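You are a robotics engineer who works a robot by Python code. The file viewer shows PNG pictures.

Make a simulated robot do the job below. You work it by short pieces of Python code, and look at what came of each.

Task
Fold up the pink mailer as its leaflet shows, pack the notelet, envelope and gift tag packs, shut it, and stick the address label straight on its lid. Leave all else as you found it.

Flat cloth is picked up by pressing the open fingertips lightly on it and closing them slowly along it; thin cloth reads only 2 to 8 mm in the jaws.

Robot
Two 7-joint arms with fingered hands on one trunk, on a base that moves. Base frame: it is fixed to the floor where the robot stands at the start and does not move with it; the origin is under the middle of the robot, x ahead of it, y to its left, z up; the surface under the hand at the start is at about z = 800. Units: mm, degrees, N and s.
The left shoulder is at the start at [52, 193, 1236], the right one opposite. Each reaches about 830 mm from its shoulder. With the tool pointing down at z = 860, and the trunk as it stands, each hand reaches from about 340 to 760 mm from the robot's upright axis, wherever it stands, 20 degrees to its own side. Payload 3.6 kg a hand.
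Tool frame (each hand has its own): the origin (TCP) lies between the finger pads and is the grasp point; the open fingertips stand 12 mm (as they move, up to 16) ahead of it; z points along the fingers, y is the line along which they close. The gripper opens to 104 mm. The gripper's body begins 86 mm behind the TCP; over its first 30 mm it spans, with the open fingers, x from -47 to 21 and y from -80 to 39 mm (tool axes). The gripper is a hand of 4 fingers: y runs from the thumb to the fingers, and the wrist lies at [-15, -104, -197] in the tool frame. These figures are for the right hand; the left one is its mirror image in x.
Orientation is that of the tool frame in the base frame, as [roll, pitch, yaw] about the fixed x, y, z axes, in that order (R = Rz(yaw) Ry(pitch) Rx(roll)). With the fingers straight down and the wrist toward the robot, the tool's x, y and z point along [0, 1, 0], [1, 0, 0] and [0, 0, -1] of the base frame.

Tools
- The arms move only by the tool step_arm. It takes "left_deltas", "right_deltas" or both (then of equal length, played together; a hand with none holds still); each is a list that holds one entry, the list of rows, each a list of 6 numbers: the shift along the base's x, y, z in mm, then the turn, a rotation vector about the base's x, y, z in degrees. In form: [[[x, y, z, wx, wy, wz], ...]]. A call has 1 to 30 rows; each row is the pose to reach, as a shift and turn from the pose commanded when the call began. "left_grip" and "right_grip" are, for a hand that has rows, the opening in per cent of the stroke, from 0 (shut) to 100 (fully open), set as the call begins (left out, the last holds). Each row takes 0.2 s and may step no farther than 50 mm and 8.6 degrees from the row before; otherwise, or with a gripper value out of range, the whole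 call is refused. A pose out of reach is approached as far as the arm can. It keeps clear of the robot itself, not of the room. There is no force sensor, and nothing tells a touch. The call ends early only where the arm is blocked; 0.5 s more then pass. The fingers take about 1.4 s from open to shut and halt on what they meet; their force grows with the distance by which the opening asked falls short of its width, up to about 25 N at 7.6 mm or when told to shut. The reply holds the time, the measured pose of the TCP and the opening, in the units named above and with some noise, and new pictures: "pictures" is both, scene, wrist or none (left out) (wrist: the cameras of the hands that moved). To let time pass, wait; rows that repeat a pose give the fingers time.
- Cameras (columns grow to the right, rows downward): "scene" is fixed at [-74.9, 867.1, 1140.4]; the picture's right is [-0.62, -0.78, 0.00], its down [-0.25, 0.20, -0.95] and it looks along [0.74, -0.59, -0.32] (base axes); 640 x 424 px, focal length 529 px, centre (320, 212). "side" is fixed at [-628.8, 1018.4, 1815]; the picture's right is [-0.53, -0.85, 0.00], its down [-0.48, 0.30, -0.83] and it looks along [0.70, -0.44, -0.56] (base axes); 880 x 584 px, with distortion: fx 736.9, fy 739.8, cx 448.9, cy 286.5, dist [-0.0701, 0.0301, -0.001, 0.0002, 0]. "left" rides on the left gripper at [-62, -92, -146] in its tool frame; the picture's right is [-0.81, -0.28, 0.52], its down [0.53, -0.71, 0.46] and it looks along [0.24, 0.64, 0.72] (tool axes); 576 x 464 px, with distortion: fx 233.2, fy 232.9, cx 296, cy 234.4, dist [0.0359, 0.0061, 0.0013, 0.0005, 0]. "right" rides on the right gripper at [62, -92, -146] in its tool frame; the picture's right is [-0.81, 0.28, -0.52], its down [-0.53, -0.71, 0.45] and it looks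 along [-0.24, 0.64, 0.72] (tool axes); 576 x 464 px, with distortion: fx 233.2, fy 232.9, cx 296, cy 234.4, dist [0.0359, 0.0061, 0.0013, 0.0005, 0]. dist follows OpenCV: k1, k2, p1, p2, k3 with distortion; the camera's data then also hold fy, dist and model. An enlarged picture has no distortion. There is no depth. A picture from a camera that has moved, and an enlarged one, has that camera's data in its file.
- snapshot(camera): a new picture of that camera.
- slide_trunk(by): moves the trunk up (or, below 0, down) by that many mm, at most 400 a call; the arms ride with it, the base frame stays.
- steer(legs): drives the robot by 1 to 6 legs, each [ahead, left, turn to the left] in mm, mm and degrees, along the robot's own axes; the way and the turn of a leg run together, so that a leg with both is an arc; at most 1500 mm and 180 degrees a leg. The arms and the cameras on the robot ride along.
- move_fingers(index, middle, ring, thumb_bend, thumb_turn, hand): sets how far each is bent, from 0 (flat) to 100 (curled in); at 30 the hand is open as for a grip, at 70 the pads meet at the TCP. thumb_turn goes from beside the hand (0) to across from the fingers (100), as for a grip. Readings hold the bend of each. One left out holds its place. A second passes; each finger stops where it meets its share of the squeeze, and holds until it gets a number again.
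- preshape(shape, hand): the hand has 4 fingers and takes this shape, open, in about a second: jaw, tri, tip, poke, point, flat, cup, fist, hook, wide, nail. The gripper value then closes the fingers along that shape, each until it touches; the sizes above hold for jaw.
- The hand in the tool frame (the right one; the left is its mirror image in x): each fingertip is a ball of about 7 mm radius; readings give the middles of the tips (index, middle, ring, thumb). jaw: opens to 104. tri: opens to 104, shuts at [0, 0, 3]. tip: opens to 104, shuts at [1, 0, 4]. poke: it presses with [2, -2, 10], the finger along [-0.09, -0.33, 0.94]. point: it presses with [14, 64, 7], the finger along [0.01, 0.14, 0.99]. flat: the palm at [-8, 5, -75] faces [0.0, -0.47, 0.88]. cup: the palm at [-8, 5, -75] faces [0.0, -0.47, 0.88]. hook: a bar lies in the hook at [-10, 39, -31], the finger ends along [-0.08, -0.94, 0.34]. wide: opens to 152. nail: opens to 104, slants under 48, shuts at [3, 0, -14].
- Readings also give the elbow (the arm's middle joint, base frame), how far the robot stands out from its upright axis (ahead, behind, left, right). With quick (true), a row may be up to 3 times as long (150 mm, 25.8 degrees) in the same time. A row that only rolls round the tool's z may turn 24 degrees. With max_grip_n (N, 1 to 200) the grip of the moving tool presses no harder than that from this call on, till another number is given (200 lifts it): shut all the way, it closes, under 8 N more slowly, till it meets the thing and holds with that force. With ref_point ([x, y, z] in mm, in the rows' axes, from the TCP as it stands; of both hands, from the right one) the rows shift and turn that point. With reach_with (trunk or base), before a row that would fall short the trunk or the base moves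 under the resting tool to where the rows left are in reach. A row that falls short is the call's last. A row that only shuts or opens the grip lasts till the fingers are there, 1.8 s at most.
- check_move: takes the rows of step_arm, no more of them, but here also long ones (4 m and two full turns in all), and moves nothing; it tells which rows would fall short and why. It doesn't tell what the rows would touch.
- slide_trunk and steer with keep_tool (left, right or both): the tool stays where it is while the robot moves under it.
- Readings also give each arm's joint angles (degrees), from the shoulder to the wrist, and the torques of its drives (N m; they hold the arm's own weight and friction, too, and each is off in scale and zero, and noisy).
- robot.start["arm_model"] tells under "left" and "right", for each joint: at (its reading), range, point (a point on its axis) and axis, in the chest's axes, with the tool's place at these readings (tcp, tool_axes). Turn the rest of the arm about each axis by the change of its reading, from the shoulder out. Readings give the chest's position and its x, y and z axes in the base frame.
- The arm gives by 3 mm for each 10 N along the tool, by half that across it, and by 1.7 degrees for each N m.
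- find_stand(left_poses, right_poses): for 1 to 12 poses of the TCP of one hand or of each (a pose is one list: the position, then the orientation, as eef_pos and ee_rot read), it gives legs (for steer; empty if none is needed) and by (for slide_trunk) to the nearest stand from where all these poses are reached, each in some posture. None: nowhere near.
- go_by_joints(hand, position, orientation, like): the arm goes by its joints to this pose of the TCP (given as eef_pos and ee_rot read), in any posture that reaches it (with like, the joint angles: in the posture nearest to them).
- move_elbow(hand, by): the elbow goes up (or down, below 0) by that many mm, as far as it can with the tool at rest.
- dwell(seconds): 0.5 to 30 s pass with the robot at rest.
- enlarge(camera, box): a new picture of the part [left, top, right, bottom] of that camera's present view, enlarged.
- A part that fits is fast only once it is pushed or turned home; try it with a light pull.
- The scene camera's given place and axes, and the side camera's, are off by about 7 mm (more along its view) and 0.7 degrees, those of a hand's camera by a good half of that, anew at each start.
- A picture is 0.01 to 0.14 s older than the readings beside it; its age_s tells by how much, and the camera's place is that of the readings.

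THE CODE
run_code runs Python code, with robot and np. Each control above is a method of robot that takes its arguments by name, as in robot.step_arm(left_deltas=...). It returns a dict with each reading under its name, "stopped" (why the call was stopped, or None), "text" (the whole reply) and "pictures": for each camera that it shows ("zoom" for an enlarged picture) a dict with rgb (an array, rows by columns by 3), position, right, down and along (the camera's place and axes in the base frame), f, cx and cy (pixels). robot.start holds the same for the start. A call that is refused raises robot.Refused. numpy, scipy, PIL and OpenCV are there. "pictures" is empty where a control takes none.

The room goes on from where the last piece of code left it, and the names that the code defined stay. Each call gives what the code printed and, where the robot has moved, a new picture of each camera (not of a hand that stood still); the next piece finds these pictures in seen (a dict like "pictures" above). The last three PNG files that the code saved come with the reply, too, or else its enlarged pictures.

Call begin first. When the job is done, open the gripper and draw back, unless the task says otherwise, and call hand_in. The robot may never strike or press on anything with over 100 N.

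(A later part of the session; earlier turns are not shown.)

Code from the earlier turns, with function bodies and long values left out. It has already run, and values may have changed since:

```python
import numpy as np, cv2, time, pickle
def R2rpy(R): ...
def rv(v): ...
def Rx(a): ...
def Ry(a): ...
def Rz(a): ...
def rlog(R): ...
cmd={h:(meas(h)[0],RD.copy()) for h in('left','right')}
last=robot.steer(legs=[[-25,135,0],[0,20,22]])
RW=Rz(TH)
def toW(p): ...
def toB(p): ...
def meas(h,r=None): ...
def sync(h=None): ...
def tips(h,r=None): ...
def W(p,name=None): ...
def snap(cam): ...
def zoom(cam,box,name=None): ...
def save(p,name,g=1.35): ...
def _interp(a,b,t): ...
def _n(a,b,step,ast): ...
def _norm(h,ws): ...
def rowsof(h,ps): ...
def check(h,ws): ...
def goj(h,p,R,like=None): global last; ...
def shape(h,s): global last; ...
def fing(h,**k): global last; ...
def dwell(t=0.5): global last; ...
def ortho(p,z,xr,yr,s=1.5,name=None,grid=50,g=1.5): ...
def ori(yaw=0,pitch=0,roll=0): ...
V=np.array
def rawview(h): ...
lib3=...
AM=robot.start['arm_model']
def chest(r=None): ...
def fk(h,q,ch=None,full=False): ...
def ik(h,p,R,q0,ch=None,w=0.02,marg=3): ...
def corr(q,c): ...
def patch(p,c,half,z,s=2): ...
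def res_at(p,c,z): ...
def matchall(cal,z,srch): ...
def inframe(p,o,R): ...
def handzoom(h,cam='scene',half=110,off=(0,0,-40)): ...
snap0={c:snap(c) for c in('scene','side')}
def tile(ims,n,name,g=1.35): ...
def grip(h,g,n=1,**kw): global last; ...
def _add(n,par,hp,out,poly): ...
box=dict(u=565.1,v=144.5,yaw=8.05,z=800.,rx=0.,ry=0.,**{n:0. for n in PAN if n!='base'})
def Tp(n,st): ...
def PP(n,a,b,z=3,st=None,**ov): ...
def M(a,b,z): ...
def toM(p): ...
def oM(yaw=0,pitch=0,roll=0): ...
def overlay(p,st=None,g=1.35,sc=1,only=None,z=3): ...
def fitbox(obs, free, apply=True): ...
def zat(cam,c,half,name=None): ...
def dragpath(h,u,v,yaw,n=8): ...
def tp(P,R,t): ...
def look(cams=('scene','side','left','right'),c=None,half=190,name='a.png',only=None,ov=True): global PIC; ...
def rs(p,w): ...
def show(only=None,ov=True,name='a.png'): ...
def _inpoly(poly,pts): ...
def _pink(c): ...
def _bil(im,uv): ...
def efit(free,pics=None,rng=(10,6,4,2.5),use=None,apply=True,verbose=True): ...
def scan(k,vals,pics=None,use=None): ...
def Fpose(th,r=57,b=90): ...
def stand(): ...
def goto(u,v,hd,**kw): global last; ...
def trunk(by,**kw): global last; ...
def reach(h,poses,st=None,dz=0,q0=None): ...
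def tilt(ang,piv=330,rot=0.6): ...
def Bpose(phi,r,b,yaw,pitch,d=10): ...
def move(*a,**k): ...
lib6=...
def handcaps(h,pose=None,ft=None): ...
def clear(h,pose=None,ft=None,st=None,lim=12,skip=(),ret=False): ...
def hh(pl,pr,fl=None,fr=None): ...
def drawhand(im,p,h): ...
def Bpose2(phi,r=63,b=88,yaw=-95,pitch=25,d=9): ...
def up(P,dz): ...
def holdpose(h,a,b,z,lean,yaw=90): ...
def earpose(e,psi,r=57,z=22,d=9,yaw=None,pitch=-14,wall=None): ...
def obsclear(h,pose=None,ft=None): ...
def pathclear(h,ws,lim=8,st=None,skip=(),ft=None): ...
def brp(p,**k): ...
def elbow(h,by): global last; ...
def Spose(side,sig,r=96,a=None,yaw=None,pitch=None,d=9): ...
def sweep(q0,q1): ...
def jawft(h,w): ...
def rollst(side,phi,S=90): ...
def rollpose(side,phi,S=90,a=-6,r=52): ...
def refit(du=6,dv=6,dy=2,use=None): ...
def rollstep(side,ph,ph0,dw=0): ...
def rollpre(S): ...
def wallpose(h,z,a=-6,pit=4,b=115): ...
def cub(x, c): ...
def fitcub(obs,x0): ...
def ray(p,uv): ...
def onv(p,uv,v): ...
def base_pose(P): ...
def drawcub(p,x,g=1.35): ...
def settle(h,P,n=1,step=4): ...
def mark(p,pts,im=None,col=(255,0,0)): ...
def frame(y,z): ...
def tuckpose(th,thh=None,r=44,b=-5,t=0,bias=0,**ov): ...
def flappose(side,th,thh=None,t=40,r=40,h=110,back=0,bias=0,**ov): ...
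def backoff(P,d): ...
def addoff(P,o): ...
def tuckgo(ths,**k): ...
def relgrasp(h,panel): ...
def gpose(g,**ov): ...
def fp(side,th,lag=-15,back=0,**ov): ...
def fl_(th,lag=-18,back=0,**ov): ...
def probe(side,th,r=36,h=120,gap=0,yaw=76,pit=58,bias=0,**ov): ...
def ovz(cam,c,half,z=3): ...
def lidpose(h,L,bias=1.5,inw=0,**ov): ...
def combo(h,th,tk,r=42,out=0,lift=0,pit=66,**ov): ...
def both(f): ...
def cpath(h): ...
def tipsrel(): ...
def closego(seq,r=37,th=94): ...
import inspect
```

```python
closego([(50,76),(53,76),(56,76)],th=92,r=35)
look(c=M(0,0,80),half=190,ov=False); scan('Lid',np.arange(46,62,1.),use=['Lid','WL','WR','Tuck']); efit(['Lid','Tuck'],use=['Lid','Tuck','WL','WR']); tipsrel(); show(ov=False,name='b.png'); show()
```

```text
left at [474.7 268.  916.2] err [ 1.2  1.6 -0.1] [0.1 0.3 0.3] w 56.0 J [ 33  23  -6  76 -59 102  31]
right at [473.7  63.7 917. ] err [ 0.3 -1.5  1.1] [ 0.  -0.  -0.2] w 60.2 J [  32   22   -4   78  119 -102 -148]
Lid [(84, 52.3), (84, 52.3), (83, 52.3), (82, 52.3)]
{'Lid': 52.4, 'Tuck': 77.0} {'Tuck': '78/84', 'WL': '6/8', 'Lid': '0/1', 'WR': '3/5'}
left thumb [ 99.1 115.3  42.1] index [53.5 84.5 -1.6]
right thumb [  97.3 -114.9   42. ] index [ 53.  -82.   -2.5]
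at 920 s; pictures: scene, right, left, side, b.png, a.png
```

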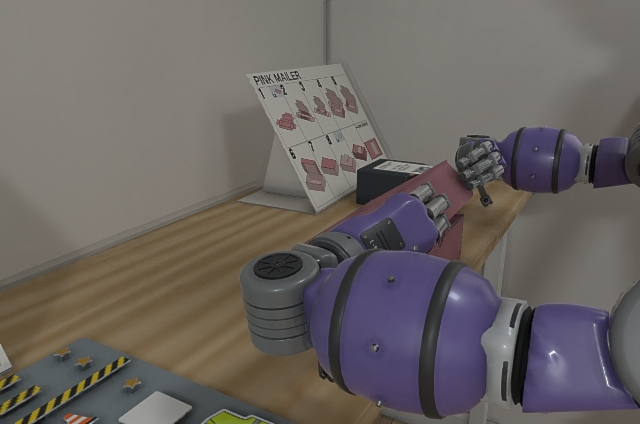

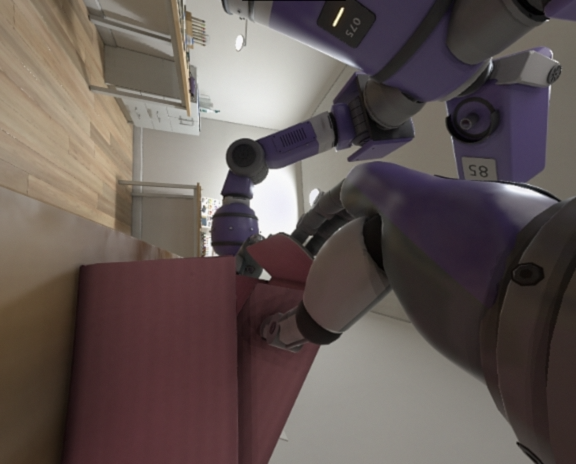

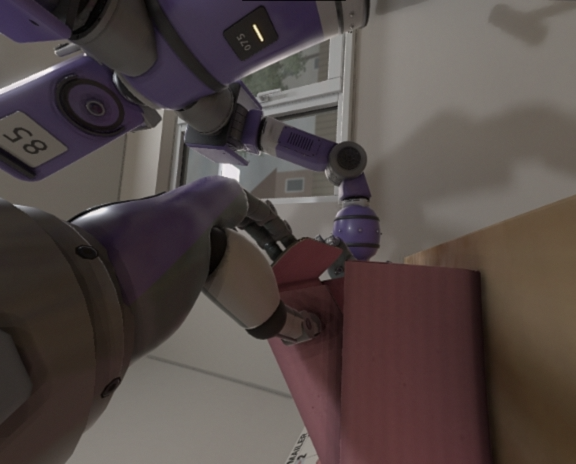

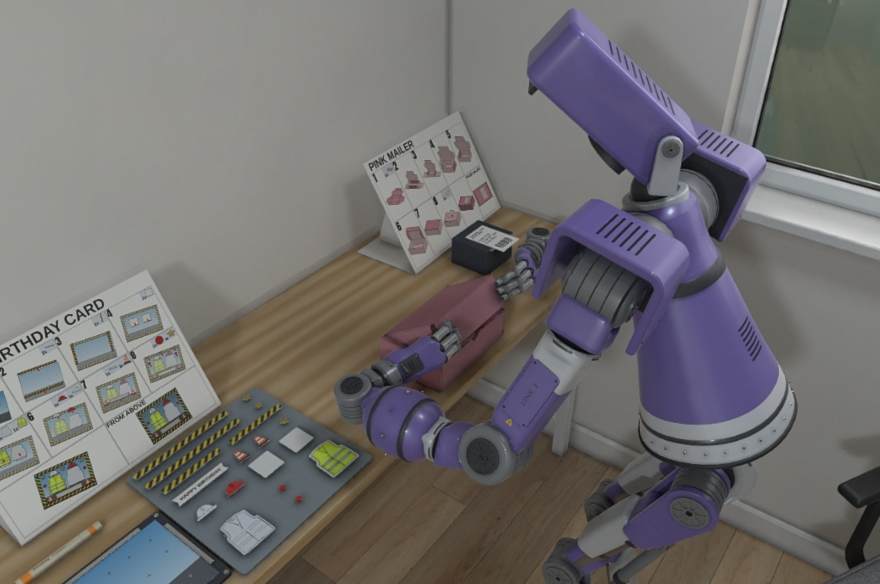

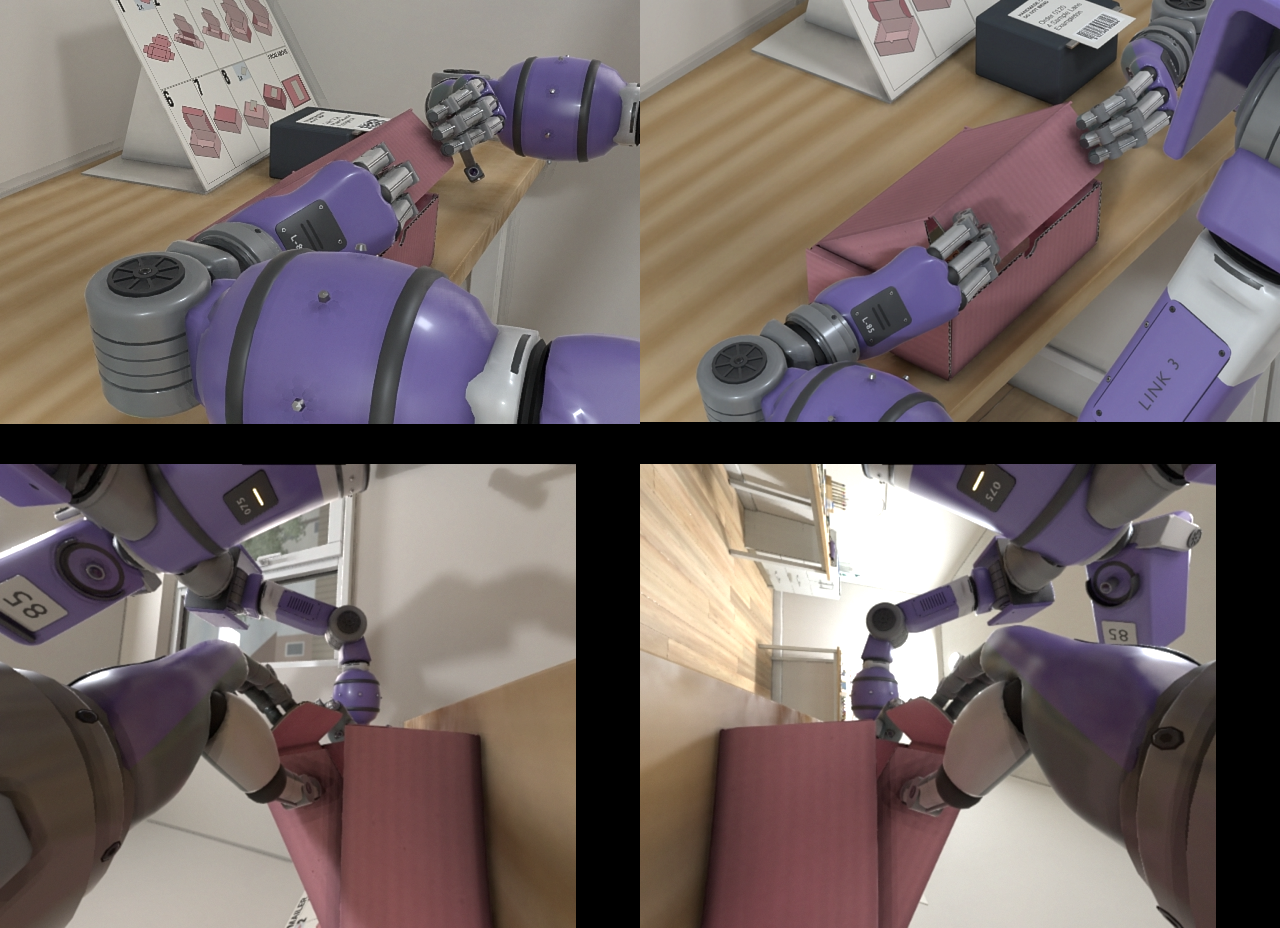

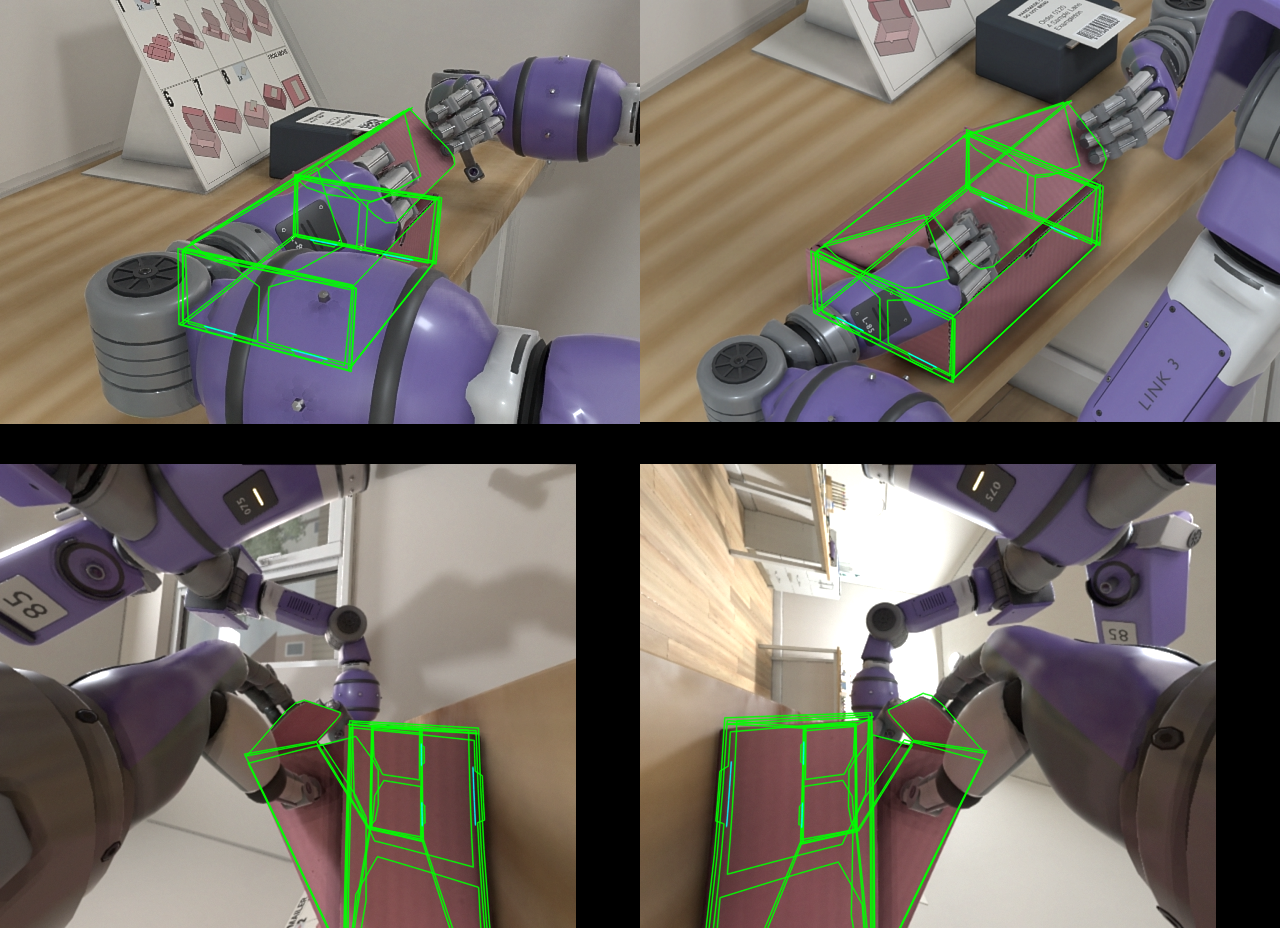

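```python
efit(['u','v','yaw','Lid','Tuck'],apply=True); print(box['u'],box['v'],box['yaw'])
Rl,tl=Tp('Lid',box)
def rel(h,o_,l_,z_=0):
    s=1 if h=='left' else -1; P,R=base_[h]
    return (P+Rl[:,1]*s*o_+Rl[:,0]*l_+V([0,0,z_]),R)
base_={h:(cmd[h][0].copy(),cmd[h][1].copy()) for h in('left','right')}
move(**both(lambda h:[rel(h,7,0),rel(h,10,8),rel(h,10,20,4),rel(h,12,32,8)]),step=5,ast=4,hold=2)
look(c=M(0,0,80),half=190,ov=False); scan('Lid',np.arange(30,58,1.),use=['Lid','WL','WR']); efit(['Lid'],use=['Lid','WL','WR']);scan('Tuck',np.arange(50,80,1.),use=['Tuck']); tipsrel(); show(ov=False,name='b.png'); show()
```

```text
{'u': 535.2, 'v': 164.8, 'yaw': -0.3, 'Lid': 53.4, 'Tuck': 75.5} {'F': '46/47', 'Tuck': '88/96', 'SR': '13/18', 'TR': '2/2', 'IR': '1/1', 'base': '0/1', 'B': '0/1', 'Lid': '1/3', 'BL': '3/3', 'SL': '23/25', 'TL': '1/1', 'WL': '14/18', 'WR': '10/15'}
535.1846389300994 164.82571230683592 -0.282264288493477
left at [448.4 279.1 943.5] err [1.  0.5 0.6] [0.2 0.3 0.2] w 59.2 J [ 27  27  -3  87 -56 100  36]
right at [447.2  53.5 943.7] err [-0.1  0.1  1.2] [-0.   0.2 -0. ] w 60.1 J [  27   24    0   88  122 -100 -143]
Lid [(50, 37.4), (48, 37.7), (47, 37.6), (45, 39.5)]
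{'Lid': 37.6} {'WL': '22/39', 'Lid': '1/2', 'WR': '22/26'}
Tuck [(87, 53.6), (87, 53.6), (87, 53.5), (87, 53.5)]
left thumb [123.7 126.9  70.8] index [100.9  95.2  29.2]
right thumb [ 124.3 -124.9   72.6] index [100.3 -92.5  29.7]
at 923 s; pictures: scene, right, left, side, b.png, a.png
```

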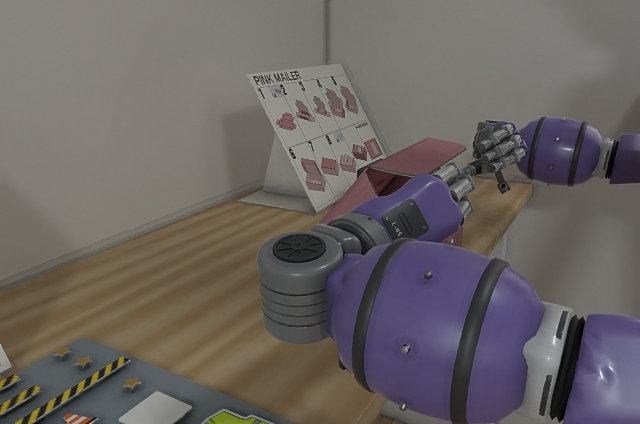

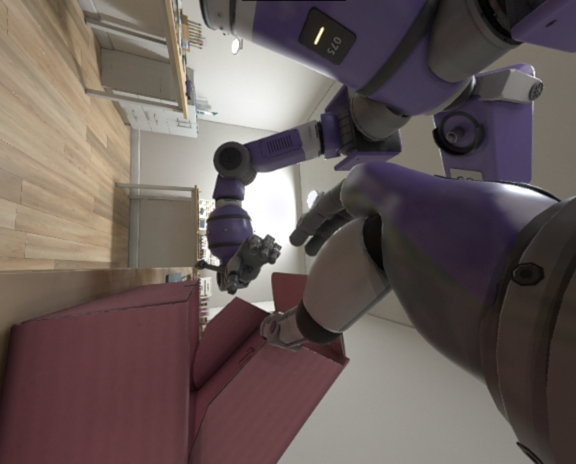

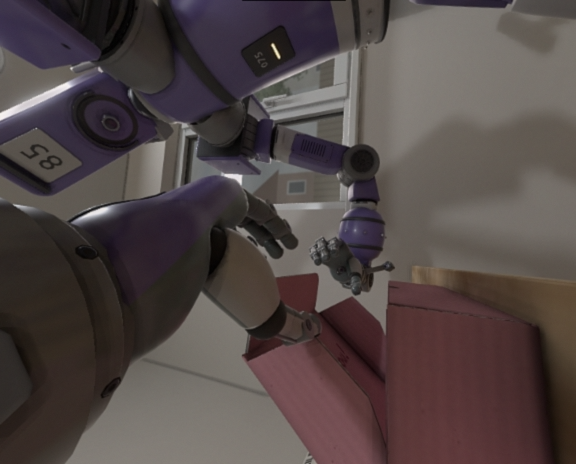

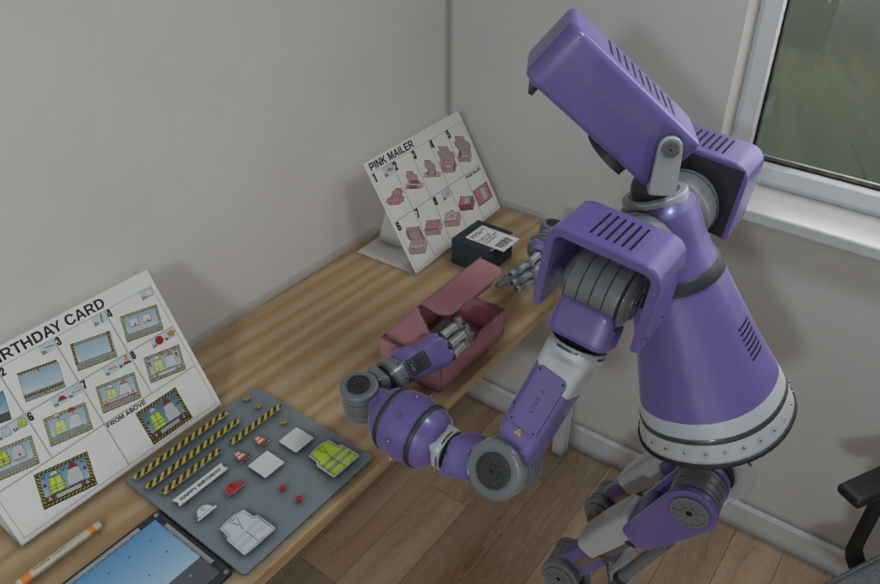

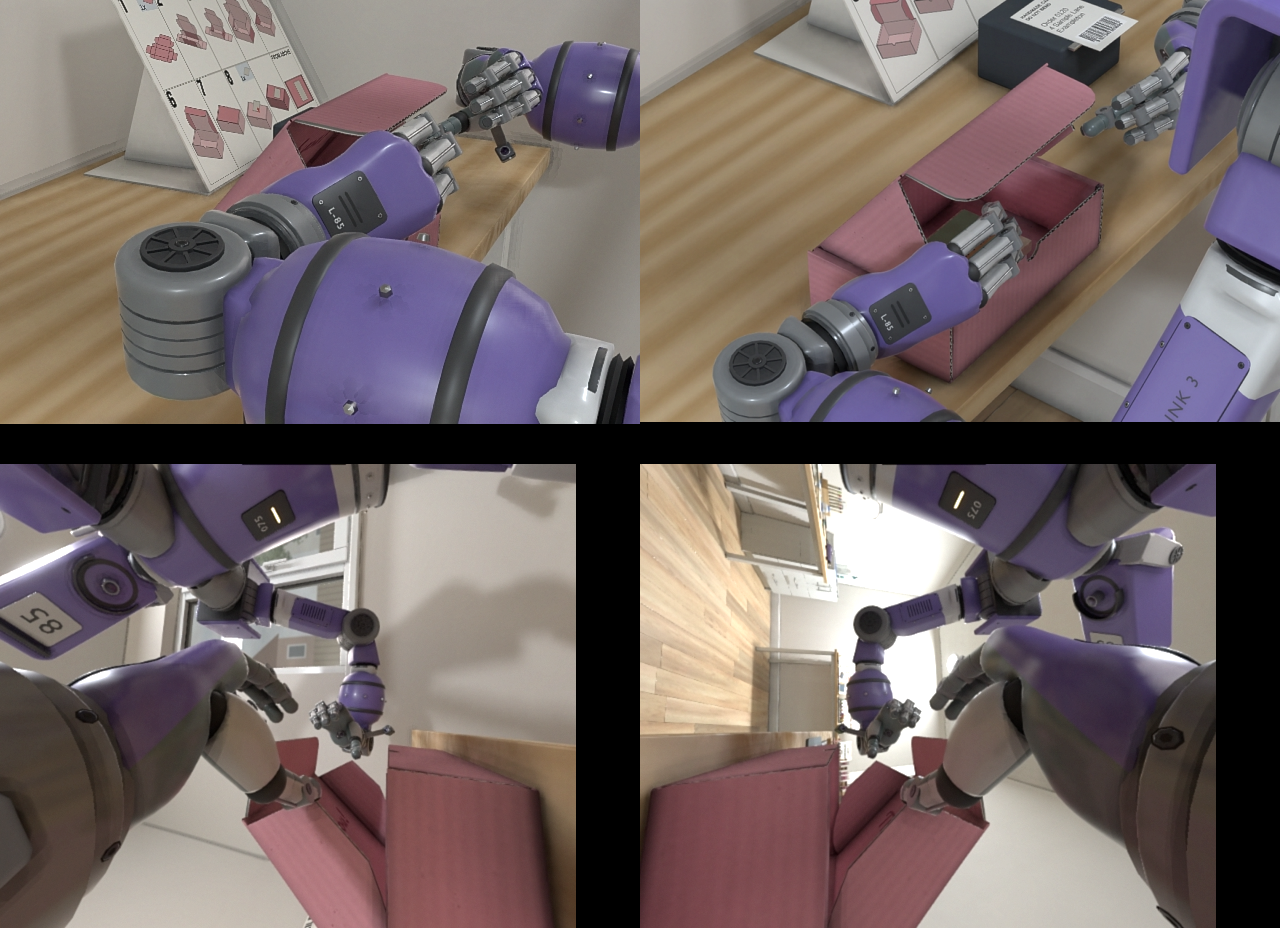

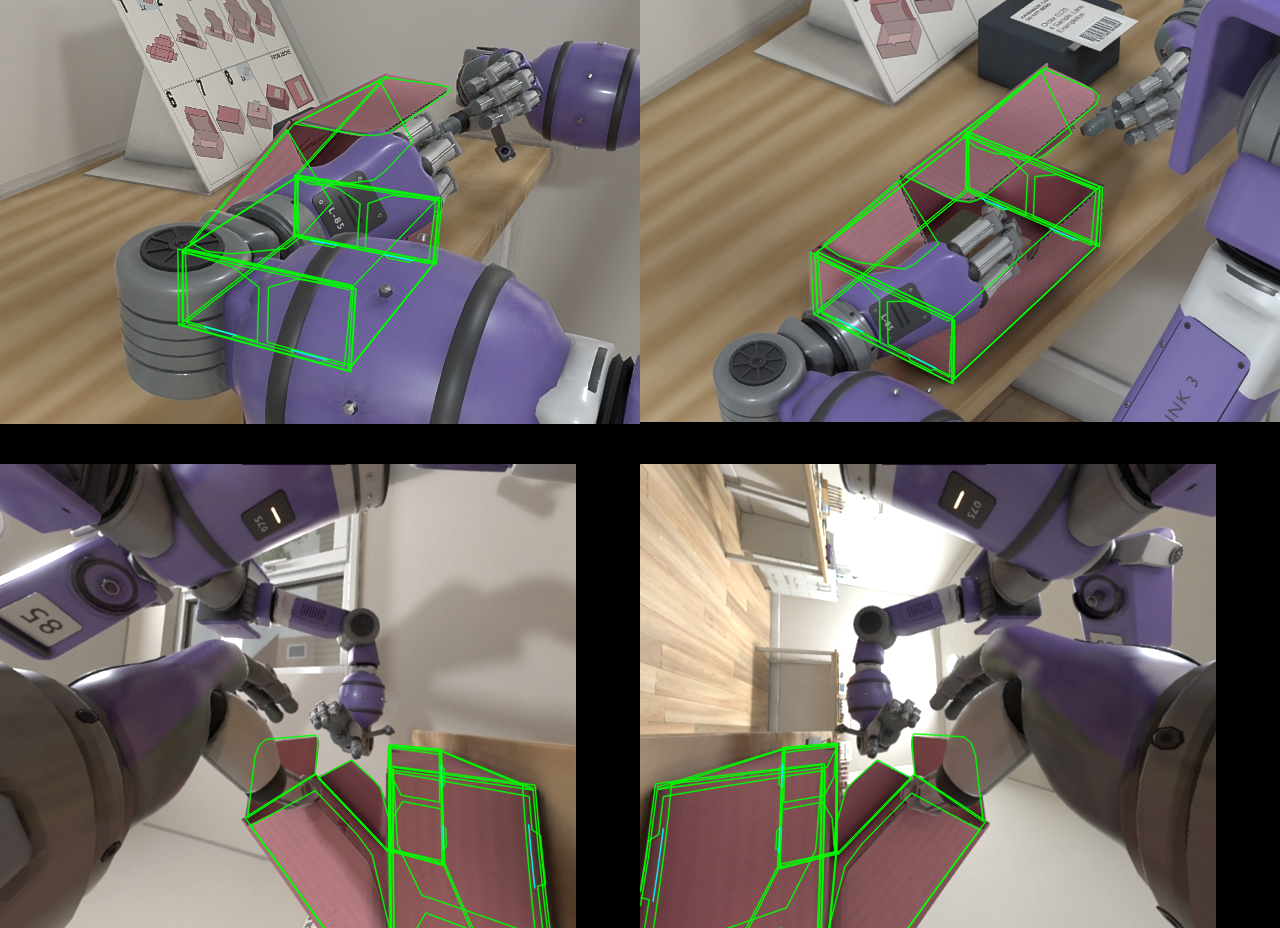

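```python
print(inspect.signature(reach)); print(lib3[lib3.find('def reach'):][:900] if 'def reach' in lib3 else '')
def sh(h,da,db,dz): 
    P,R=cmd[h]; return (P+Rz(box['yaw'])@V([da,db,dz],float),R)
move(left=[sh('left',-10,60,0),sh('left',-10,100,130)],right=[sh('right',-10,-60,0),sh('right',-10,-100,130)],step=25)
print(toM(last['left_elbow'] if False else meas('left')[0]), [k for k in last.keys()])
print(toM(snap0['scene']['position']),toM(snap0['side']['position']))
```

```text
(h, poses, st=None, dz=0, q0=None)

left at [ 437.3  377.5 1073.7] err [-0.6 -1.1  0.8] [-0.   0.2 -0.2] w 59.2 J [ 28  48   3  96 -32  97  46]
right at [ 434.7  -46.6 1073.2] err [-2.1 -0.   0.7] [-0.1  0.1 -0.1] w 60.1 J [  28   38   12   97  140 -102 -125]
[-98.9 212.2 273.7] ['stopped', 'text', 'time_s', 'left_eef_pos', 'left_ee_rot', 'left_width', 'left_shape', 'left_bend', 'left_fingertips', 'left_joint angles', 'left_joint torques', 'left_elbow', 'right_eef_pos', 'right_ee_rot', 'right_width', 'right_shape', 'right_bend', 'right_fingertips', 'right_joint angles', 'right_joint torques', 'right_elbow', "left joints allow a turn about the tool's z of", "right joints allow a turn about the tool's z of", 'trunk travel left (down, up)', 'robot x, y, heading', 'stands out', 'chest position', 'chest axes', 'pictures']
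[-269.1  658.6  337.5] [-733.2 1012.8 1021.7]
at 925 s; pictures: scene, right, left, side
```

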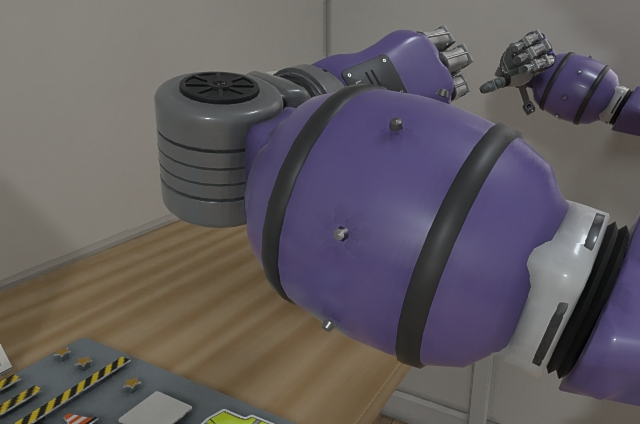

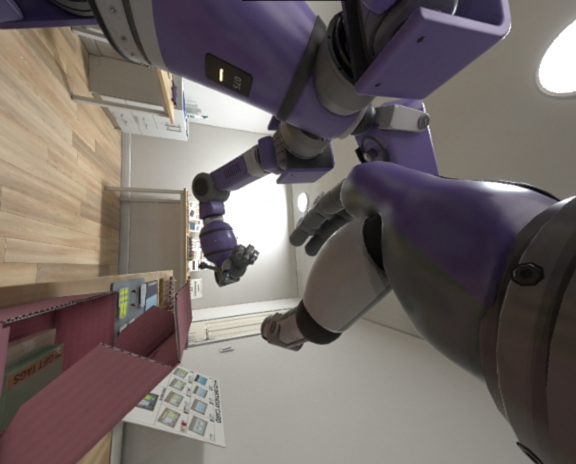

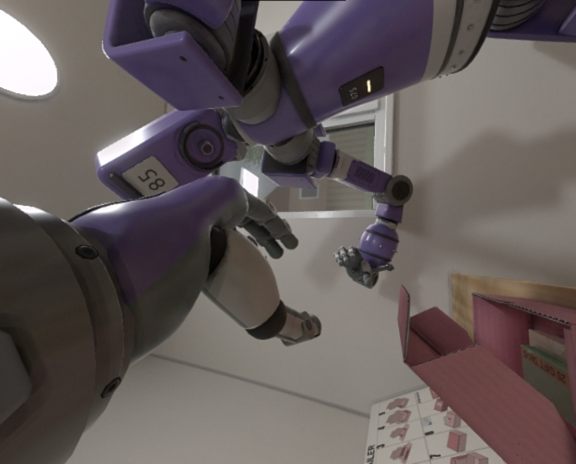

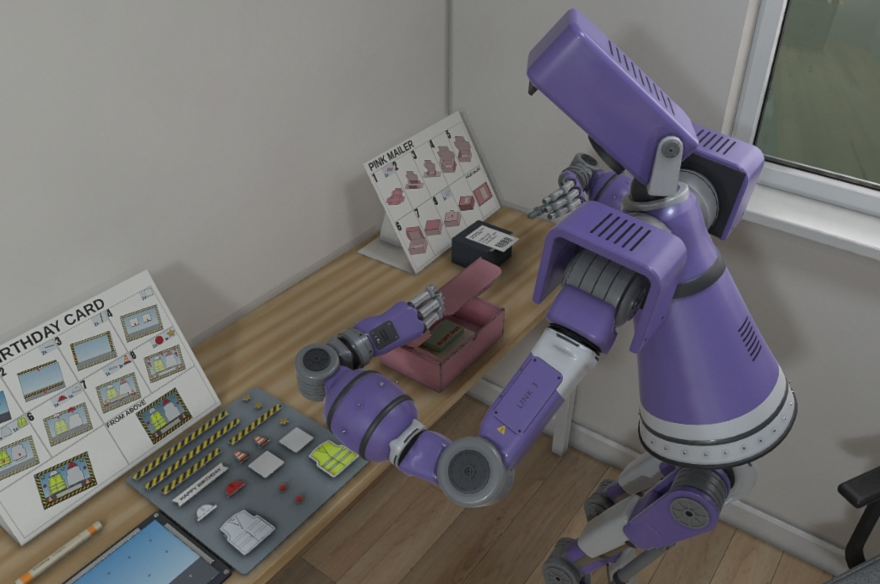

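```python
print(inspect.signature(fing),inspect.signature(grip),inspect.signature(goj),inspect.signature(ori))
fing('left',index=28,middle=28,ring=28,thumb_turn=0,thumb_bend=20); dwell(1.5)
grip('right',47,3); dwell(1)
print(last['left_fingertips'],last['right_fingertips'],last['right_width'])
print(ori(0,90,0).round(2),ori(0,70,0).round(2),ori(0,90,30).round(2),ori(-30,90,0).round(2))
i_=lib3.find('def ik'); print(lib3[i_:i_+1500])
```

```text
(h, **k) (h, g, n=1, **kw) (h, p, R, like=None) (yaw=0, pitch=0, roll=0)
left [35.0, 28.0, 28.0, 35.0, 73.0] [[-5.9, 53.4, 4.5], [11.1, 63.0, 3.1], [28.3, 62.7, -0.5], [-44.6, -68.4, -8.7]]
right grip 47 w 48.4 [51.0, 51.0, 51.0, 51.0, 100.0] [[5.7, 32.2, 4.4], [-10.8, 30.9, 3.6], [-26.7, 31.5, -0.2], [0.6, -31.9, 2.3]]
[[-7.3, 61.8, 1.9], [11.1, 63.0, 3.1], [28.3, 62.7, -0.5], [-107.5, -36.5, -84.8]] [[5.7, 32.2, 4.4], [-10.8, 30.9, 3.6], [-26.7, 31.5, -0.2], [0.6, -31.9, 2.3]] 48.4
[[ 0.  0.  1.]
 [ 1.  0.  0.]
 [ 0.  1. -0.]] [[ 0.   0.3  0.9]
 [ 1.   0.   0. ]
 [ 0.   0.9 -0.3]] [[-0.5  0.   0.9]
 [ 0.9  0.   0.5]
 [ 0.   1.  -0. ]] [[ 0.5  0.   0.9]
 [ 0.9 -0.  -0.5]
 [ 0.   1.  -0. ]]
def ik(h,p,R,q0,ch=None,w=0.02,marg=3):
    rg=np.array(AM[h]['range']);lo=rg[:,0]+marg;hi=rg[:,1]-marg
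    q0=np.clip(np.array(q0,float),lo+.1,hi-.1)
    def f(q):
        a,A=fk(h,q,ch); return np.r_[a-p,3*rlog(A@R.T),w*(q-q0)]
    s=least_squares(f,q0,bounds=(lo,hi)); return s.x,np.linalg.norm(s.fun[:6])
at 930 s; pictures: scene, right, left, side
```

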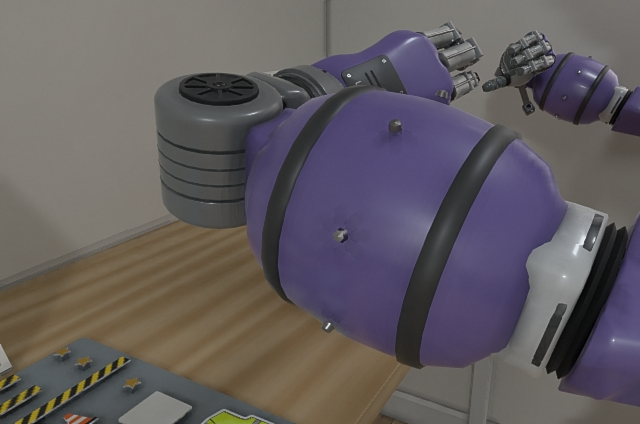

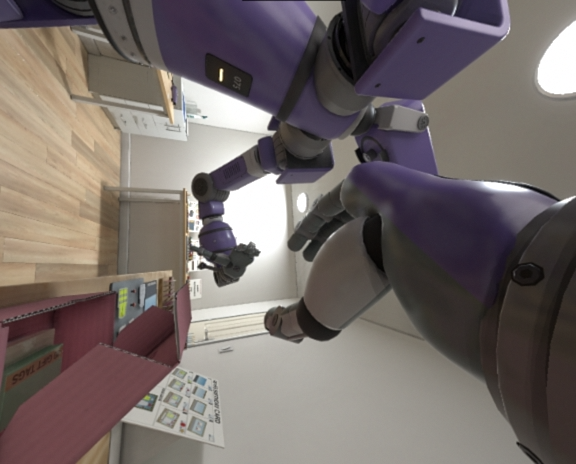

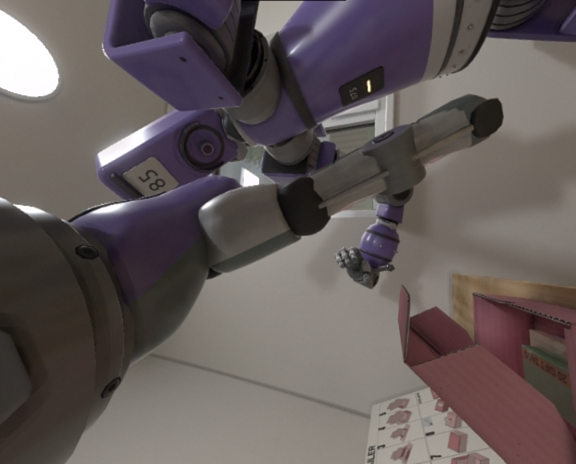

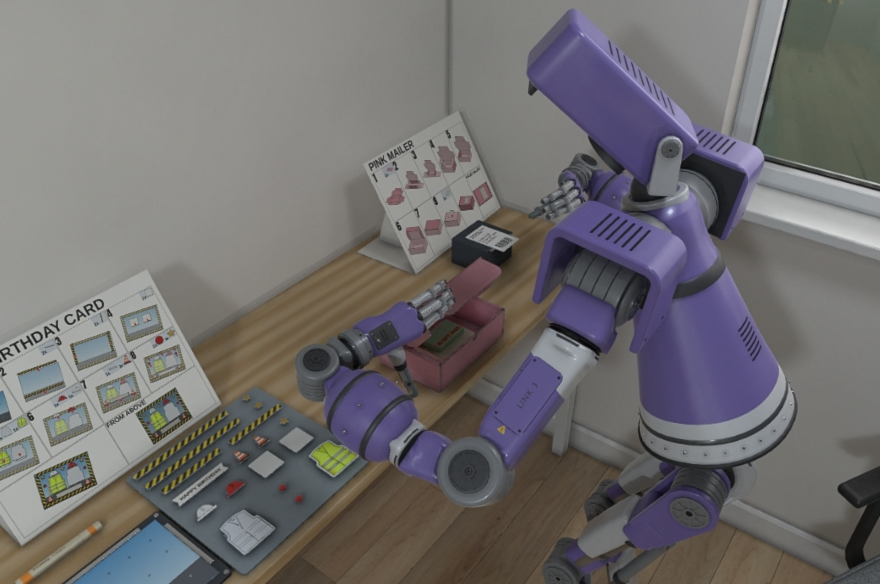

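```python
ftL=V(last['left_fingertips'],float)
def backstop(gap=0,b=0,z=45,pit=115,rho=-35):
    R=Rz(box['yaw'])@Rx(rho)@ori(0,pit,0)
    pts=ftL[:3]@R.T; k=np.argmin((pts@Rz(box['yaw']))[:,0])
    P=M(76.5+1.5+7+gap,b,z)-pts[1]; P=P+Rz(box['yaw'])[:,0]*((pts[1]-pts[k])@Rz(box['yaw'])[:,0])
    return (P,R)
ftR=V(last['right_fingertips'],float)
def corner(L,T,r=45,b=0,gl=0,gt=0,ft=None):
    ft=ftR if ft is None else ft
    st=dict(box,Lid=L,Tuck=T); Rl,tl=Tp('Lid',st); Rt,tt=Tp('Tuck',st)
    Tt=PP('Tuck',296+r,b,-7-gt,st); nl=-Rl[:,2]
    best=None
    for pit in np.arange(20,130,.1):
        R=Rz(box['yaw'])@ori(0,pit,0); P=Tt-R@ft[3]
        d=min((P+R@ft[i]-tl)@nl for i in range(3))-7-gl
        s=296-(P+R@ft[0]-tl)@Rl[:,0]
        if d<0 and best is not None and best[0]>0 and s>0: return (P,R),pit,s
        best=(d,)
    return None
for L_,T_ in[(37.6,54),(45,60),(52,70),(53,80),(53,90),(54,100),(55,108),(62,108),(66,108),(70,107)]:
    c_=corner(L_,T_)
    if c_ is None: print(L_,T_,None); continue
    P_,pit_,s_=c_; st_=dict(box,Lid=L_,Tuck=T_)
    print(L_,T_,'pit %.0f s %.0f'%(pit_,s_),'thumb',toM(P_[0]+P_[1]@ftR[3]).round(),'tip',toM(PP('Tuck',363,0,0,st_)).round(),clear('right',P_,st=st_,lim=6))
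for pit_ in(100,110,120):
  for rho_ in(-25,-40):
    P_=backstop(pit=pit_,rho=rho_); print(pit_,rho_,'wrist',toM(P_[0]+P_[1]@V([15,-104,-197])).round(),clear('left',P_,lim=14),hh(P_,corner(37.6,54)[0]),hh(P_,corner(55,108)[0])); print(reach('left',[P_],q0=[50,20,-30,60,100,-70,0]))
```

```text
37.6 54 None
45 60 None
52 70 None
53 80 None
53 90 None
54 100 None
55 108 None
62 108 None
66 108 None
70 107 None
Traceback (most recent call last):
  File "code170", line 27, in <module>
    P_=backstop(pit=pit_,rho=rho_); print(pit_,rho_,'wrist',toM(P_[0]+P_[1]@V([15,-104,-197])).round(),clear('left',P_,lim=14),hh(P_,corner(37.6,54)[0]),hh(P_,corner(55,108)[0])); print(reach('left',[P_],q0=[50,20,-30,60,100,-70,0]))
                                                                                                                                     ~~~~~~~~~~~~~~~^^^
TypeError: 'NoneType' object is not subscriptable
at 930 s; pictures: none, as the robot has not moved
```

```python
def corner(L,T,r=45,b=0,gl=0,gt=0,ft=None,full=False):
    ft=ftR if ft is None else ft
    st=dict(box,Lid=L,Tuck=T); Rl,tl=Tp('Lid',st)
    Tt=PP('Tuck',296+r,b,-7-gt,st); nl=-Rl[:,2]
    for pit in np.arange(60,-40,-.1):
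        R=Rz(box['yaw'])@ori(0,pit,0); P=Tt-R@ft[3]
        d=min((P+R@ft[i]-tl)@nl for i in range(3))-7-gl
        if d<0:
            s=296-(P+R@ft[0]-tl)@Rl[:,0]
            return ((P,R),pit,s) if full else (P,R)
for L_,T_ in[(37.6,54),(45,60),(52,70),(53,80),(53,90),(54,100),(55,108),(62,108),(66,108),(70,107)]:
    c_=corner(L_,T_,full=True)
    if c_ is None: print(L_,T_,None); continue
    P_,pit_,s_=c_; st_=dict(box,Lid=L_,Tuck=T_)
    print(L_,T_,'pit %.0f s %.0f'%(pit_,s_),'thumb',toM(P_[0]+P_[1]@ftR[3]).round(),'tip',toM(PP('Tuck',363,0,0,st_)).round(),clear('right',P_,st=st_,lim=6))
for pit_ in(-10,-20,-30):
  for rho_ in(-25,-40):
    P_=backstop(pit=pit_,rho=rho_); print(pit_,rho_,'wrist',toM(P_[0]+P_[1]@V([15,-104,-197])).round(),clear('left',P_,lim=14),hh(P_,corner(37.6,54)),hh(P_,corner(55,108))); print(reach('left',[P_],q0=[50,20,-30,60,100,-70,0]))
```

```text
37.6 54 pit -11 s 17 thumb [-64.   0. 195.] tip [-85.   0. 187.] Tuck-t3:-1 Lid-m3:0 Lid-i3:0 Lid-r3:3
45 60 pit 1 s 17 thumb [-78.   0. 171.] tip [-97.   0. 158.] Lid-m3:0 Lid-i3:0 Tuck-t3:0 Lid-r3:3
52 70 pit 14 s 19 thumb [-87.   0. 144.] tip [-101.    0.  126.] Tuck-t3:-1 Lid-m3:0 Lid-i3:0 Lid-r3:3
53 80 pit 20 s 21 thumb [-84.   0. 134.] tip [-95.   0. 114.] Tuck-t3:-1 Lid-m3:0 Lid-i3:1 Lid-r3:3
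53 90 pit 24 s 26 thumb [-79.   0. 128.] tip [-86.   0. 106.] Tuck-t3:-1 Lid-m3:0 Lid-i3:1 Lid-r3:2
54 100 pit 26 s 32 thumb [-74.   0. 120.] tip [-77.   0.  97.] Tuck-t3:-1 Lid-m3:0 Lid-i3:1 Lid-r3:2
55 108 pit 26 s 39 thumb [-69.   0. 114.] tip [-69.   0.  91.] Tuck-t3:-1 Lid-m3:0 Lid-i3:1 Lid-r3:2
62 108 pit 33 s 39 thumb [-74.   0.  96.] tip [-70.   0.  73.] Lid-m3:0 Tuck-t3:0 Lid-i3:1 Lid-r3:2
66 108 pit 37 s 39 thumb [-75.   0.  86.] tip [-70.   0.  63.] Tuck-t3:-1 Lid-m3:0 Lid-i3:1 Lid-r3:2 F-t3:6
70 107 pit 42 s 38 thumb [-76.   0.  75.] tip [-70.   0.  53.] F-t3:-5 Lid-m3:0 Tuck-t3:0 Lid-i3:1 Lid-r3:2
-10 -25 wrist [-44.  99. 248.] Lid-flange:-34 Tuck-flange:-34 Lid-palm:-21 Lid-t1:-15 WL-flange:-7 B-i2:-2 B-i3:-2 Lid-i2:-2 Lid-t2:-2 B-r2:-1 Lid-r2:-1 Lid-i3:-1 Tuck-palm:-1 B-r1:0 Lid-r1:0 B-r3:1 B-m3:2 Tuck-wrist:3 Lid-t3:5 Lid-i1:5 B-m2:8 Lid-wrist:8 WL-palm:9 Lid-m2:10 Lid-r3:11 B-i1:12 Lid-m1:12 B-m1:13 ('cam', 't1', -12) ('cam', 'palm', -11)
left tcp [559.6 160.6 862.4] err 0.0 [ 45  16 -34 101  29 -75  44] elbow [265.6 426.9 969.3] wrist [ 491.7  264.3 1048.6]
None
-10 -40 wrist [-44. 148. 216.] WL-flange:-39 Lid-flange:-33 Tuck-flange:-24 Lid-palm:-22 WL-palm:-22 Lid-t1:-13 B-r1:-3 Lid-r1:-3 Tuck-wrist:-3 B-r2:-2 B-i2:-2 B-i3:-2 Lid-t2:-2 Lid-i2:-2 Lid-wrist:-1 Lid-i3:-1 Lid-r2:-1 B-r3:1 B-m3:2 WL-wrist:3 Lid-i1:4 B-m2:8 Lid-t3:9 B-i1:10 B-m1:10 Lid-m1:10 Lid-m2:10 Tuck-palm:10 ('t2', 'm3', -13) ('t2', 'm1', -2)
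left tcp [559.7 165.2 862.9] err 0.0 [ 39  18 -26  99  43 -63  36] elbow [237.  438.6 959.1] wrist [ 491.9  313.6 1015.9]
None
-20 -25 wrist [ -3. 107. 266.] Lid-flange:-3 Tuck-flange:-1 B-i3:1 B-i2:1 Lid-i2:1 B-m3:2 B-r3:2 Lid-i3:2 B-r2:4 Lid-t1:5 Lid-r2:5 B-r1:6 Lid-palm:6 Lid-r1:6 WL-flange:6 B-m2:11 Lid-i1:11 Lid-r3:14 ('cam', 'palm', -11) ('t1', 'm2', 17)
left tcp [562.8 165.  871.9] err 0.0 [ 55  20 -39  94  44 -79  44] elbow [ 307.1  441.6 1001.1] wrist [ 532.7  272.1 1065.9]
None
-20 -40 wrist [ -3. 161. 230.] Lid-flange:-16 WL-flange:-16 Lid-palm:-9 WL-palm:-8 Lid-t1:-3 Tuck-flange:-1 B-i2:1 B-i3:1 Lid-i2:1 B-m3:2 B-r3:2 Lid-i3:2 B-r2:4 B-r1:5 Lid-r1:5 Lid-r2:6 Lid-i1:10 B-m2:11 B-i1:12 Lid-wrist:13 ('t3', 'm2', -14) ('t2', 'm1', 21)
left tcp [562.8 171.9 870.9] err 0.0 [ 49  23 -33  91  58 -67  35] elbow [280.6 461.8 990.3] wrist [ 533.   325.7 1030.6]
None
-30 -25 wrist [ 41. 112. 276.] B-i3:1 B-m3:1 B-r3:3 B-i2:4 Lid-i2:5 Lid-i3:5 B-r2:7 Lid-r2:11 B-m2:13 B-r1:13 Lid-r1:13 ('cam', 'palm', -12) ('t1', 'm1', 39)
left tcp [567.6 169.1 880.7] err 0.0 [ 64  20 -44  83  57 -82  41] elbow [ 341.9  440.9 1032.8] wrist [ 576.5  276.9 1076.5]
None
-30 -40 wrist [ 41. 168. 239.] B-i3:1 B-m3:1 B-r3:3 B-i2:4 Lid-i2:5 Lid-i3:5 B-r2:7 B-r1:12 B-m2:13 Lid-flange:13 Lid-r1:13 Lid-r2:13 WL-flange:14 ('t3', 'm1', 2) ('t2', 'm1', 44)
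left tcp [567.7 178.1 878.3] err 0.0 [ 59  24 -39  80  71 -72  30] elbow [ 318.5  462.4 1019.6] wrist [ 576.7  333.  1039.5]
None
at 930 s; pictures: none, as the robot has not moved
```

```python
def thumbat(L,T,pit,r=43,b=0,gt=0,ft=None):
    ft=ftR if ft is None else ft
    R=Rz(box['yaw'])@ori(0,pit,0); return (PP('Tuck',296+r,b,-7-gt,dict(box,Lid=L,Tuck=T))-R@ft[3],R)
for pit_,rho_ in[(-35,-35),(-42,-35),(-48,-35),(-42,-25)]:
    P_=backstop(pit=pit_,rho=rho_); print(pit_,rho_,clear('left',P_,lim=14),hh(P_,thumbat(37.6,54,14,gt=25)),hh(P_,thumbat(37.6,54,14)),hh(P_,corner(55,108))); reach('left',[P_,up(P_,150)],q0=[59,24,-39,80,71,-72,30])
reach('right',[thumbat(37.6,54,14,gt=40),thumbat(37.6,54,14),corner(53,80,43),corner(55,108,43),corner(66,108,43)],q0=[20,30,-30,100,30,-80,0])
print(V(AM['left']['range']),V(AM['right']['range']))
```

```text
-35 -35 B-i3:1 B-m3:1 B-r3:3 B-i2:6 Lid-i2:6 Lid-i3:6 B-r2:8 B-m2:14 ('t3', 'm2', 41) ('t3', 'm2', 32) ('t2', 'm1', 53)
left tcp [570.7 177.7 883. ] err 0.0 [ 65  21 -42  75  70 -78  30] elbow [ 341.9  448.5 1036.2] wrist [ 599.1  316.9 1055.9]
left tcp [ 570.7  177.7 1033. ] err 0.0 [ 77  23 -39  86  77 -93  45] elbow [ 376.1  460.1 1089.2] wrist [ 599.1  316.9 1205.9]
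-42 -35 B-m3:1 B-i3:1 B-r3:3 B-i2:8 Lid-i3:8 Lid-i2:8 B-r2:10 ('t3', 'm2', 54) ('t3', 'm2', 47) ('t2', 'm1', 68)
left tcp [575.6 181.  887.8] err 0.0 [ 70  17 -42  63  74 -84  24] elbow [ 363.2  427.9 1052.7] wrist [ 630.7  317.2 1056.5]
left tcp [ 575.6  181.  1037.8] err 0.0 [ 81  20 -39  75  80 -98  40] elbow [ 390.7  442.4 1104. ] wrist [ 630.8  317.2 1206.5]
-48 -35 B-m3:1 B-i3:1 B-r3:3 Lid-i3:9 B-i2:10 Lid-i2:10 B-r2:12 ('t3', 'm2', 66) ('t3', 'm2', 60) ('t2', 'm1', 82)
left tcp [580.4 183.6 891.4] err 0.0 [ 75  13 -42  50  76 -89  18] elbow [ 382.5  403.5 1071.8] wrist [ 657.9  315.7 1054.5]
left tcp [ 580.4  183.6 1041.4] err 0.0 [  84   16  -39   64   82 -103   34] elbow [ 403.   422.8 1118.6] wrist [ 657.9  315.7 1204.5]
-42 -25 B-m3:1 B-i3:1 B-r3:3 B-i2:8 Lid-i2:9 Lid-i3:9 B-r2:10 ('cam', 'm1', 44) ('cam', 'm1', 46) ('t1', 'm1', 66)
left tcp [575.6 173.4 890. ] err 0.0 [ 73  15 -47  65  68 -88  32] elbow [ 375.7  414.9 1065.2] wrist [ 630.6  278.1 1079.8]
left tcp [ 575.6  173.4 1040. ] err 0.0 [  85   16  -43   74   75 -103   44] elbow [ 404.3  423.3 1122.2] wrist [ 630.6  278.1 1229.8]
right tcp [ 502.   164.8 1044.8] err 0.1 [  92   23  -78  133   25 -112   88] elbow [ 404.1 -126.3 1143. ] wrist [ 352.9  150.4 1210.9]
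right tcp [ 503.9  164.7 1004.8] err 0.0 [  88   24  -83  131   19 -108   90] elbow [ 394.9 -132.4 1124.4] wrist [ 354.8  150.4 1171. ]
right tcp [482.3 164.7 947.1] err 0.0 [  82   24  -94  131    6 -106   95] elbow [ 379.  -133.5 1092.5] wrist [ 324.4  150.5 1105. ]
right tcp [494.7 164.6 930.8] err 0.0 [  81   24  -99  128   -4 -104   98] elbow [ 374.6 -133.6 1085.1] wrist [ 320.9  150.5 1071. ]
right tcp [485.6 164.6 907.6] err 0.0 [  78   22 -110  124  -22 -107  103] elbow [ 364.5 -123.8 1063.8] wrist [ 288.2  150.6 1012.1]
[[ -66.  170.]
 [ -23.  147.]
 [-147.  147.]
 [   2.  144.]
 [-164.  164.]
 [-115.  115.]
 [-172.  172.]] [[ -66.  170.]
 [ -23.  147.]
 [-147.  147.]
 [   2.  144.]
 [-164.  164.]
 [-115.  115.]
 [-172.  172.]]
at 930 s; pictures: none, as the robot has not moved
```

```python
for q0_ in([70,50,-50,125,40,-85,70],[60,65,-40,125,40,-70,60]):
    reach('right',[thumbat(37.6,54,14,gt=40),thumbat(37.6,54,14),corner(53,80,43),corner(55,108,43),corner(66,108,43)],q0=q0_); print()
print(last['trunk travel left (down, up)'], last['chest position'])
```

```text
right tcp [ 502.   164.8 1044.8] err 0.0 [  92   23  -78  133   25 -112   89] elbow [ 404.2 -126.2 1143.3] wrist [ 352.9  150.5 1210.9]
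right tcp [ 503.9  164.7 1004.8] err 0.0 [  88   24  -84  131   19 -108   90] elbow [ 395.  -132.4 1124.7] wrist [ 354.8  150.4 1171. ]
right tcp [482.3 164.7 947.1] err 0.0 [  82   24  -94  131    6 -106   95] elbow [ 379.1 -133.5 1092.8] wrist [ 324.4  150.5 1105. ]
right tcp [494.7 164.6 930.8] err 0.0 [  81   24  -99  128   -4 -104   98] elbow [ 374.8 -133.5 1085.4] wrist [ 320.9  150.5 1071. ]
right tcp [485.6 164.6 907.6] err 0.0 [  78   22 -110  124  -22 -107  103] elbow [ 364.7 -123.7 1064.1] wrist [ 288.2  150.6 1012.1]

right tcp [ 502.   164.8 1044.8] err 0.0 [  92   23  -78  133   25 -112   89] elbow [ 404.2 -126.2 1143.3] wrist [ 352.9  150.5 1210.9]
right tcp [ 503.9  164.7 1004.8] err 0.0 [  88   24  -83  131   19 -108   90] elbow [ 395.  -132.4 1124.6] wrist [ 354.8  150.4 1171. ]
right tcp [482.3 164.7 947.1] err 0.0 [  82   24  -94  131    6 -106   95] elbow [ 379.1 -133.5 1092.7] wrist [ 324.4  150.5 1105. ]
right tcp [494.7 164.6 930.8] err 0.0 [  81   24  -99  128   -4 -104   98] elbow [ 374.8 -133.5 1085.4] wrist [ 320.9  150.5 1071. ]
right tcp [485.6 164.6 907.6] err 0.0 [  78   22 -110  124  -22 -107  103] elbow [ 364.7 -123.7 1064. ] wrist [ 288.2  150.6 1012.1]

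[-464.0, 72.0] [33.5, 188.6, 1245.2]
at 930 s; pictures: none, as the robot has not moved
```

```python
def ikW(h,pose,q0,w=0.02):
    q,er_=ik(h,toB(pose[0]),RW@pose[1],q0,w=w); return q,er_
print(ikW('right',meas('right'),last['right_joint angles']),last['right_joint angles'])
for q0_ in([90,50,-50,130,50,-85,80],[95,70,-40,130,60,-70,70]):
    q_=q0_
    for P_ in [thumbat(37.6,54,14,gt=40),thumbat(37.6,54,14),corner(53,80,43),corner(55,108,43),corner(66,108,43)]:
        q_,er_=ikW('right',P_,q_); print(q_.round(),round(er_,1))
    print()
```

```text
(array([  43.5,   21.3,  -11.9,   99. ,  130.6, -102.1, -119.8]), np.float64(0.004012710514156212)) [28.3, 38.4, 11.9, 97.2, 140.1, -102.1, -125.6]
[  95.   -6.  -87.  123.   26. -109.   90.] 0.0
[  92.   -5.  -93.  121.   21. -105.   91.] 0.0
[  88.   -4. -105.  122.   10. -104.   98.] 0.0
[  87.   -4. -110.  119.    2. -103.  101.] 0.0
[  84.   -7. -122.  115.  -14. -107.  108.] 0.0

[  97.   -6.  -88.  123.   28. -109.   91.] 0.0
[  94.   -5.  -94.  121.   23. -105.   93.] 0.0
[  89.   -5. -105.  122.   11. -104.  100.] 0.0
[  88.   -5. -111.  119.    3. -103.  103.] 0.0
[  85.   -8. -123.  115.  -12. -107.  110.] 0.0
at 930 s; pictures: none, as the robot has not moved
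```

```python
def ikW(h,pose,q0,w=0.02): return ik(h,pose[0],pose[1],q0,w=w)
print(ikW('right',meas('right'),last['right_joint angles']),last['right_joint angles'])
for q0_ in([90,50,-50,130,50,-85,80],[95,70,-40,130,60,-70,70]):
    q_=q0_
    for P_ in [thumbat(37.6,54,14,gt=40),thumbat(37.6,54,14),corner(53,80,43),corner(55,108,43),corner(66,108,43)]:
        q_,er_=ikW('right',P_,q_); print(q_.round(),round(er_,1))
    print()
```

```text
(array([  28.1,   38.2,   11.8,   97.5,  139.8, -101.8, -125.7]), np.float64(0.00010110680846136505)) [28.3, 38.4, 11.9, 97.2, 140.1, -102.1, -125.6]
[  92.   23.  -78.  133.   25. -112.   89.] 0.0
[  88.   24.  -84.  131.   19. -108.   90.] 0.0
[  82.   24.  -94.  131.    6. -106.   95.] 0.0
[  81.   24.  -99.  128.   -4. -104.   98.] 0.0
[  78.   22. -110.  124.  -22. -107.  103.] 0.0

[  92.   23.  -79.  133.   26. -112.   89.] 0.0
[  89.   24.  -84.  131.   20. -108.   91.] 0.0
[  83.   24.  -94.  131.    6. -106.   96.] 0.0
[  82.   24. -100.  128.   -4. -104.   98.] 0.0
[  78.   22. -110.  124.  -22. -107.  104.] 0.0
at 930 s; pictures: none, as the robot has not moved
```

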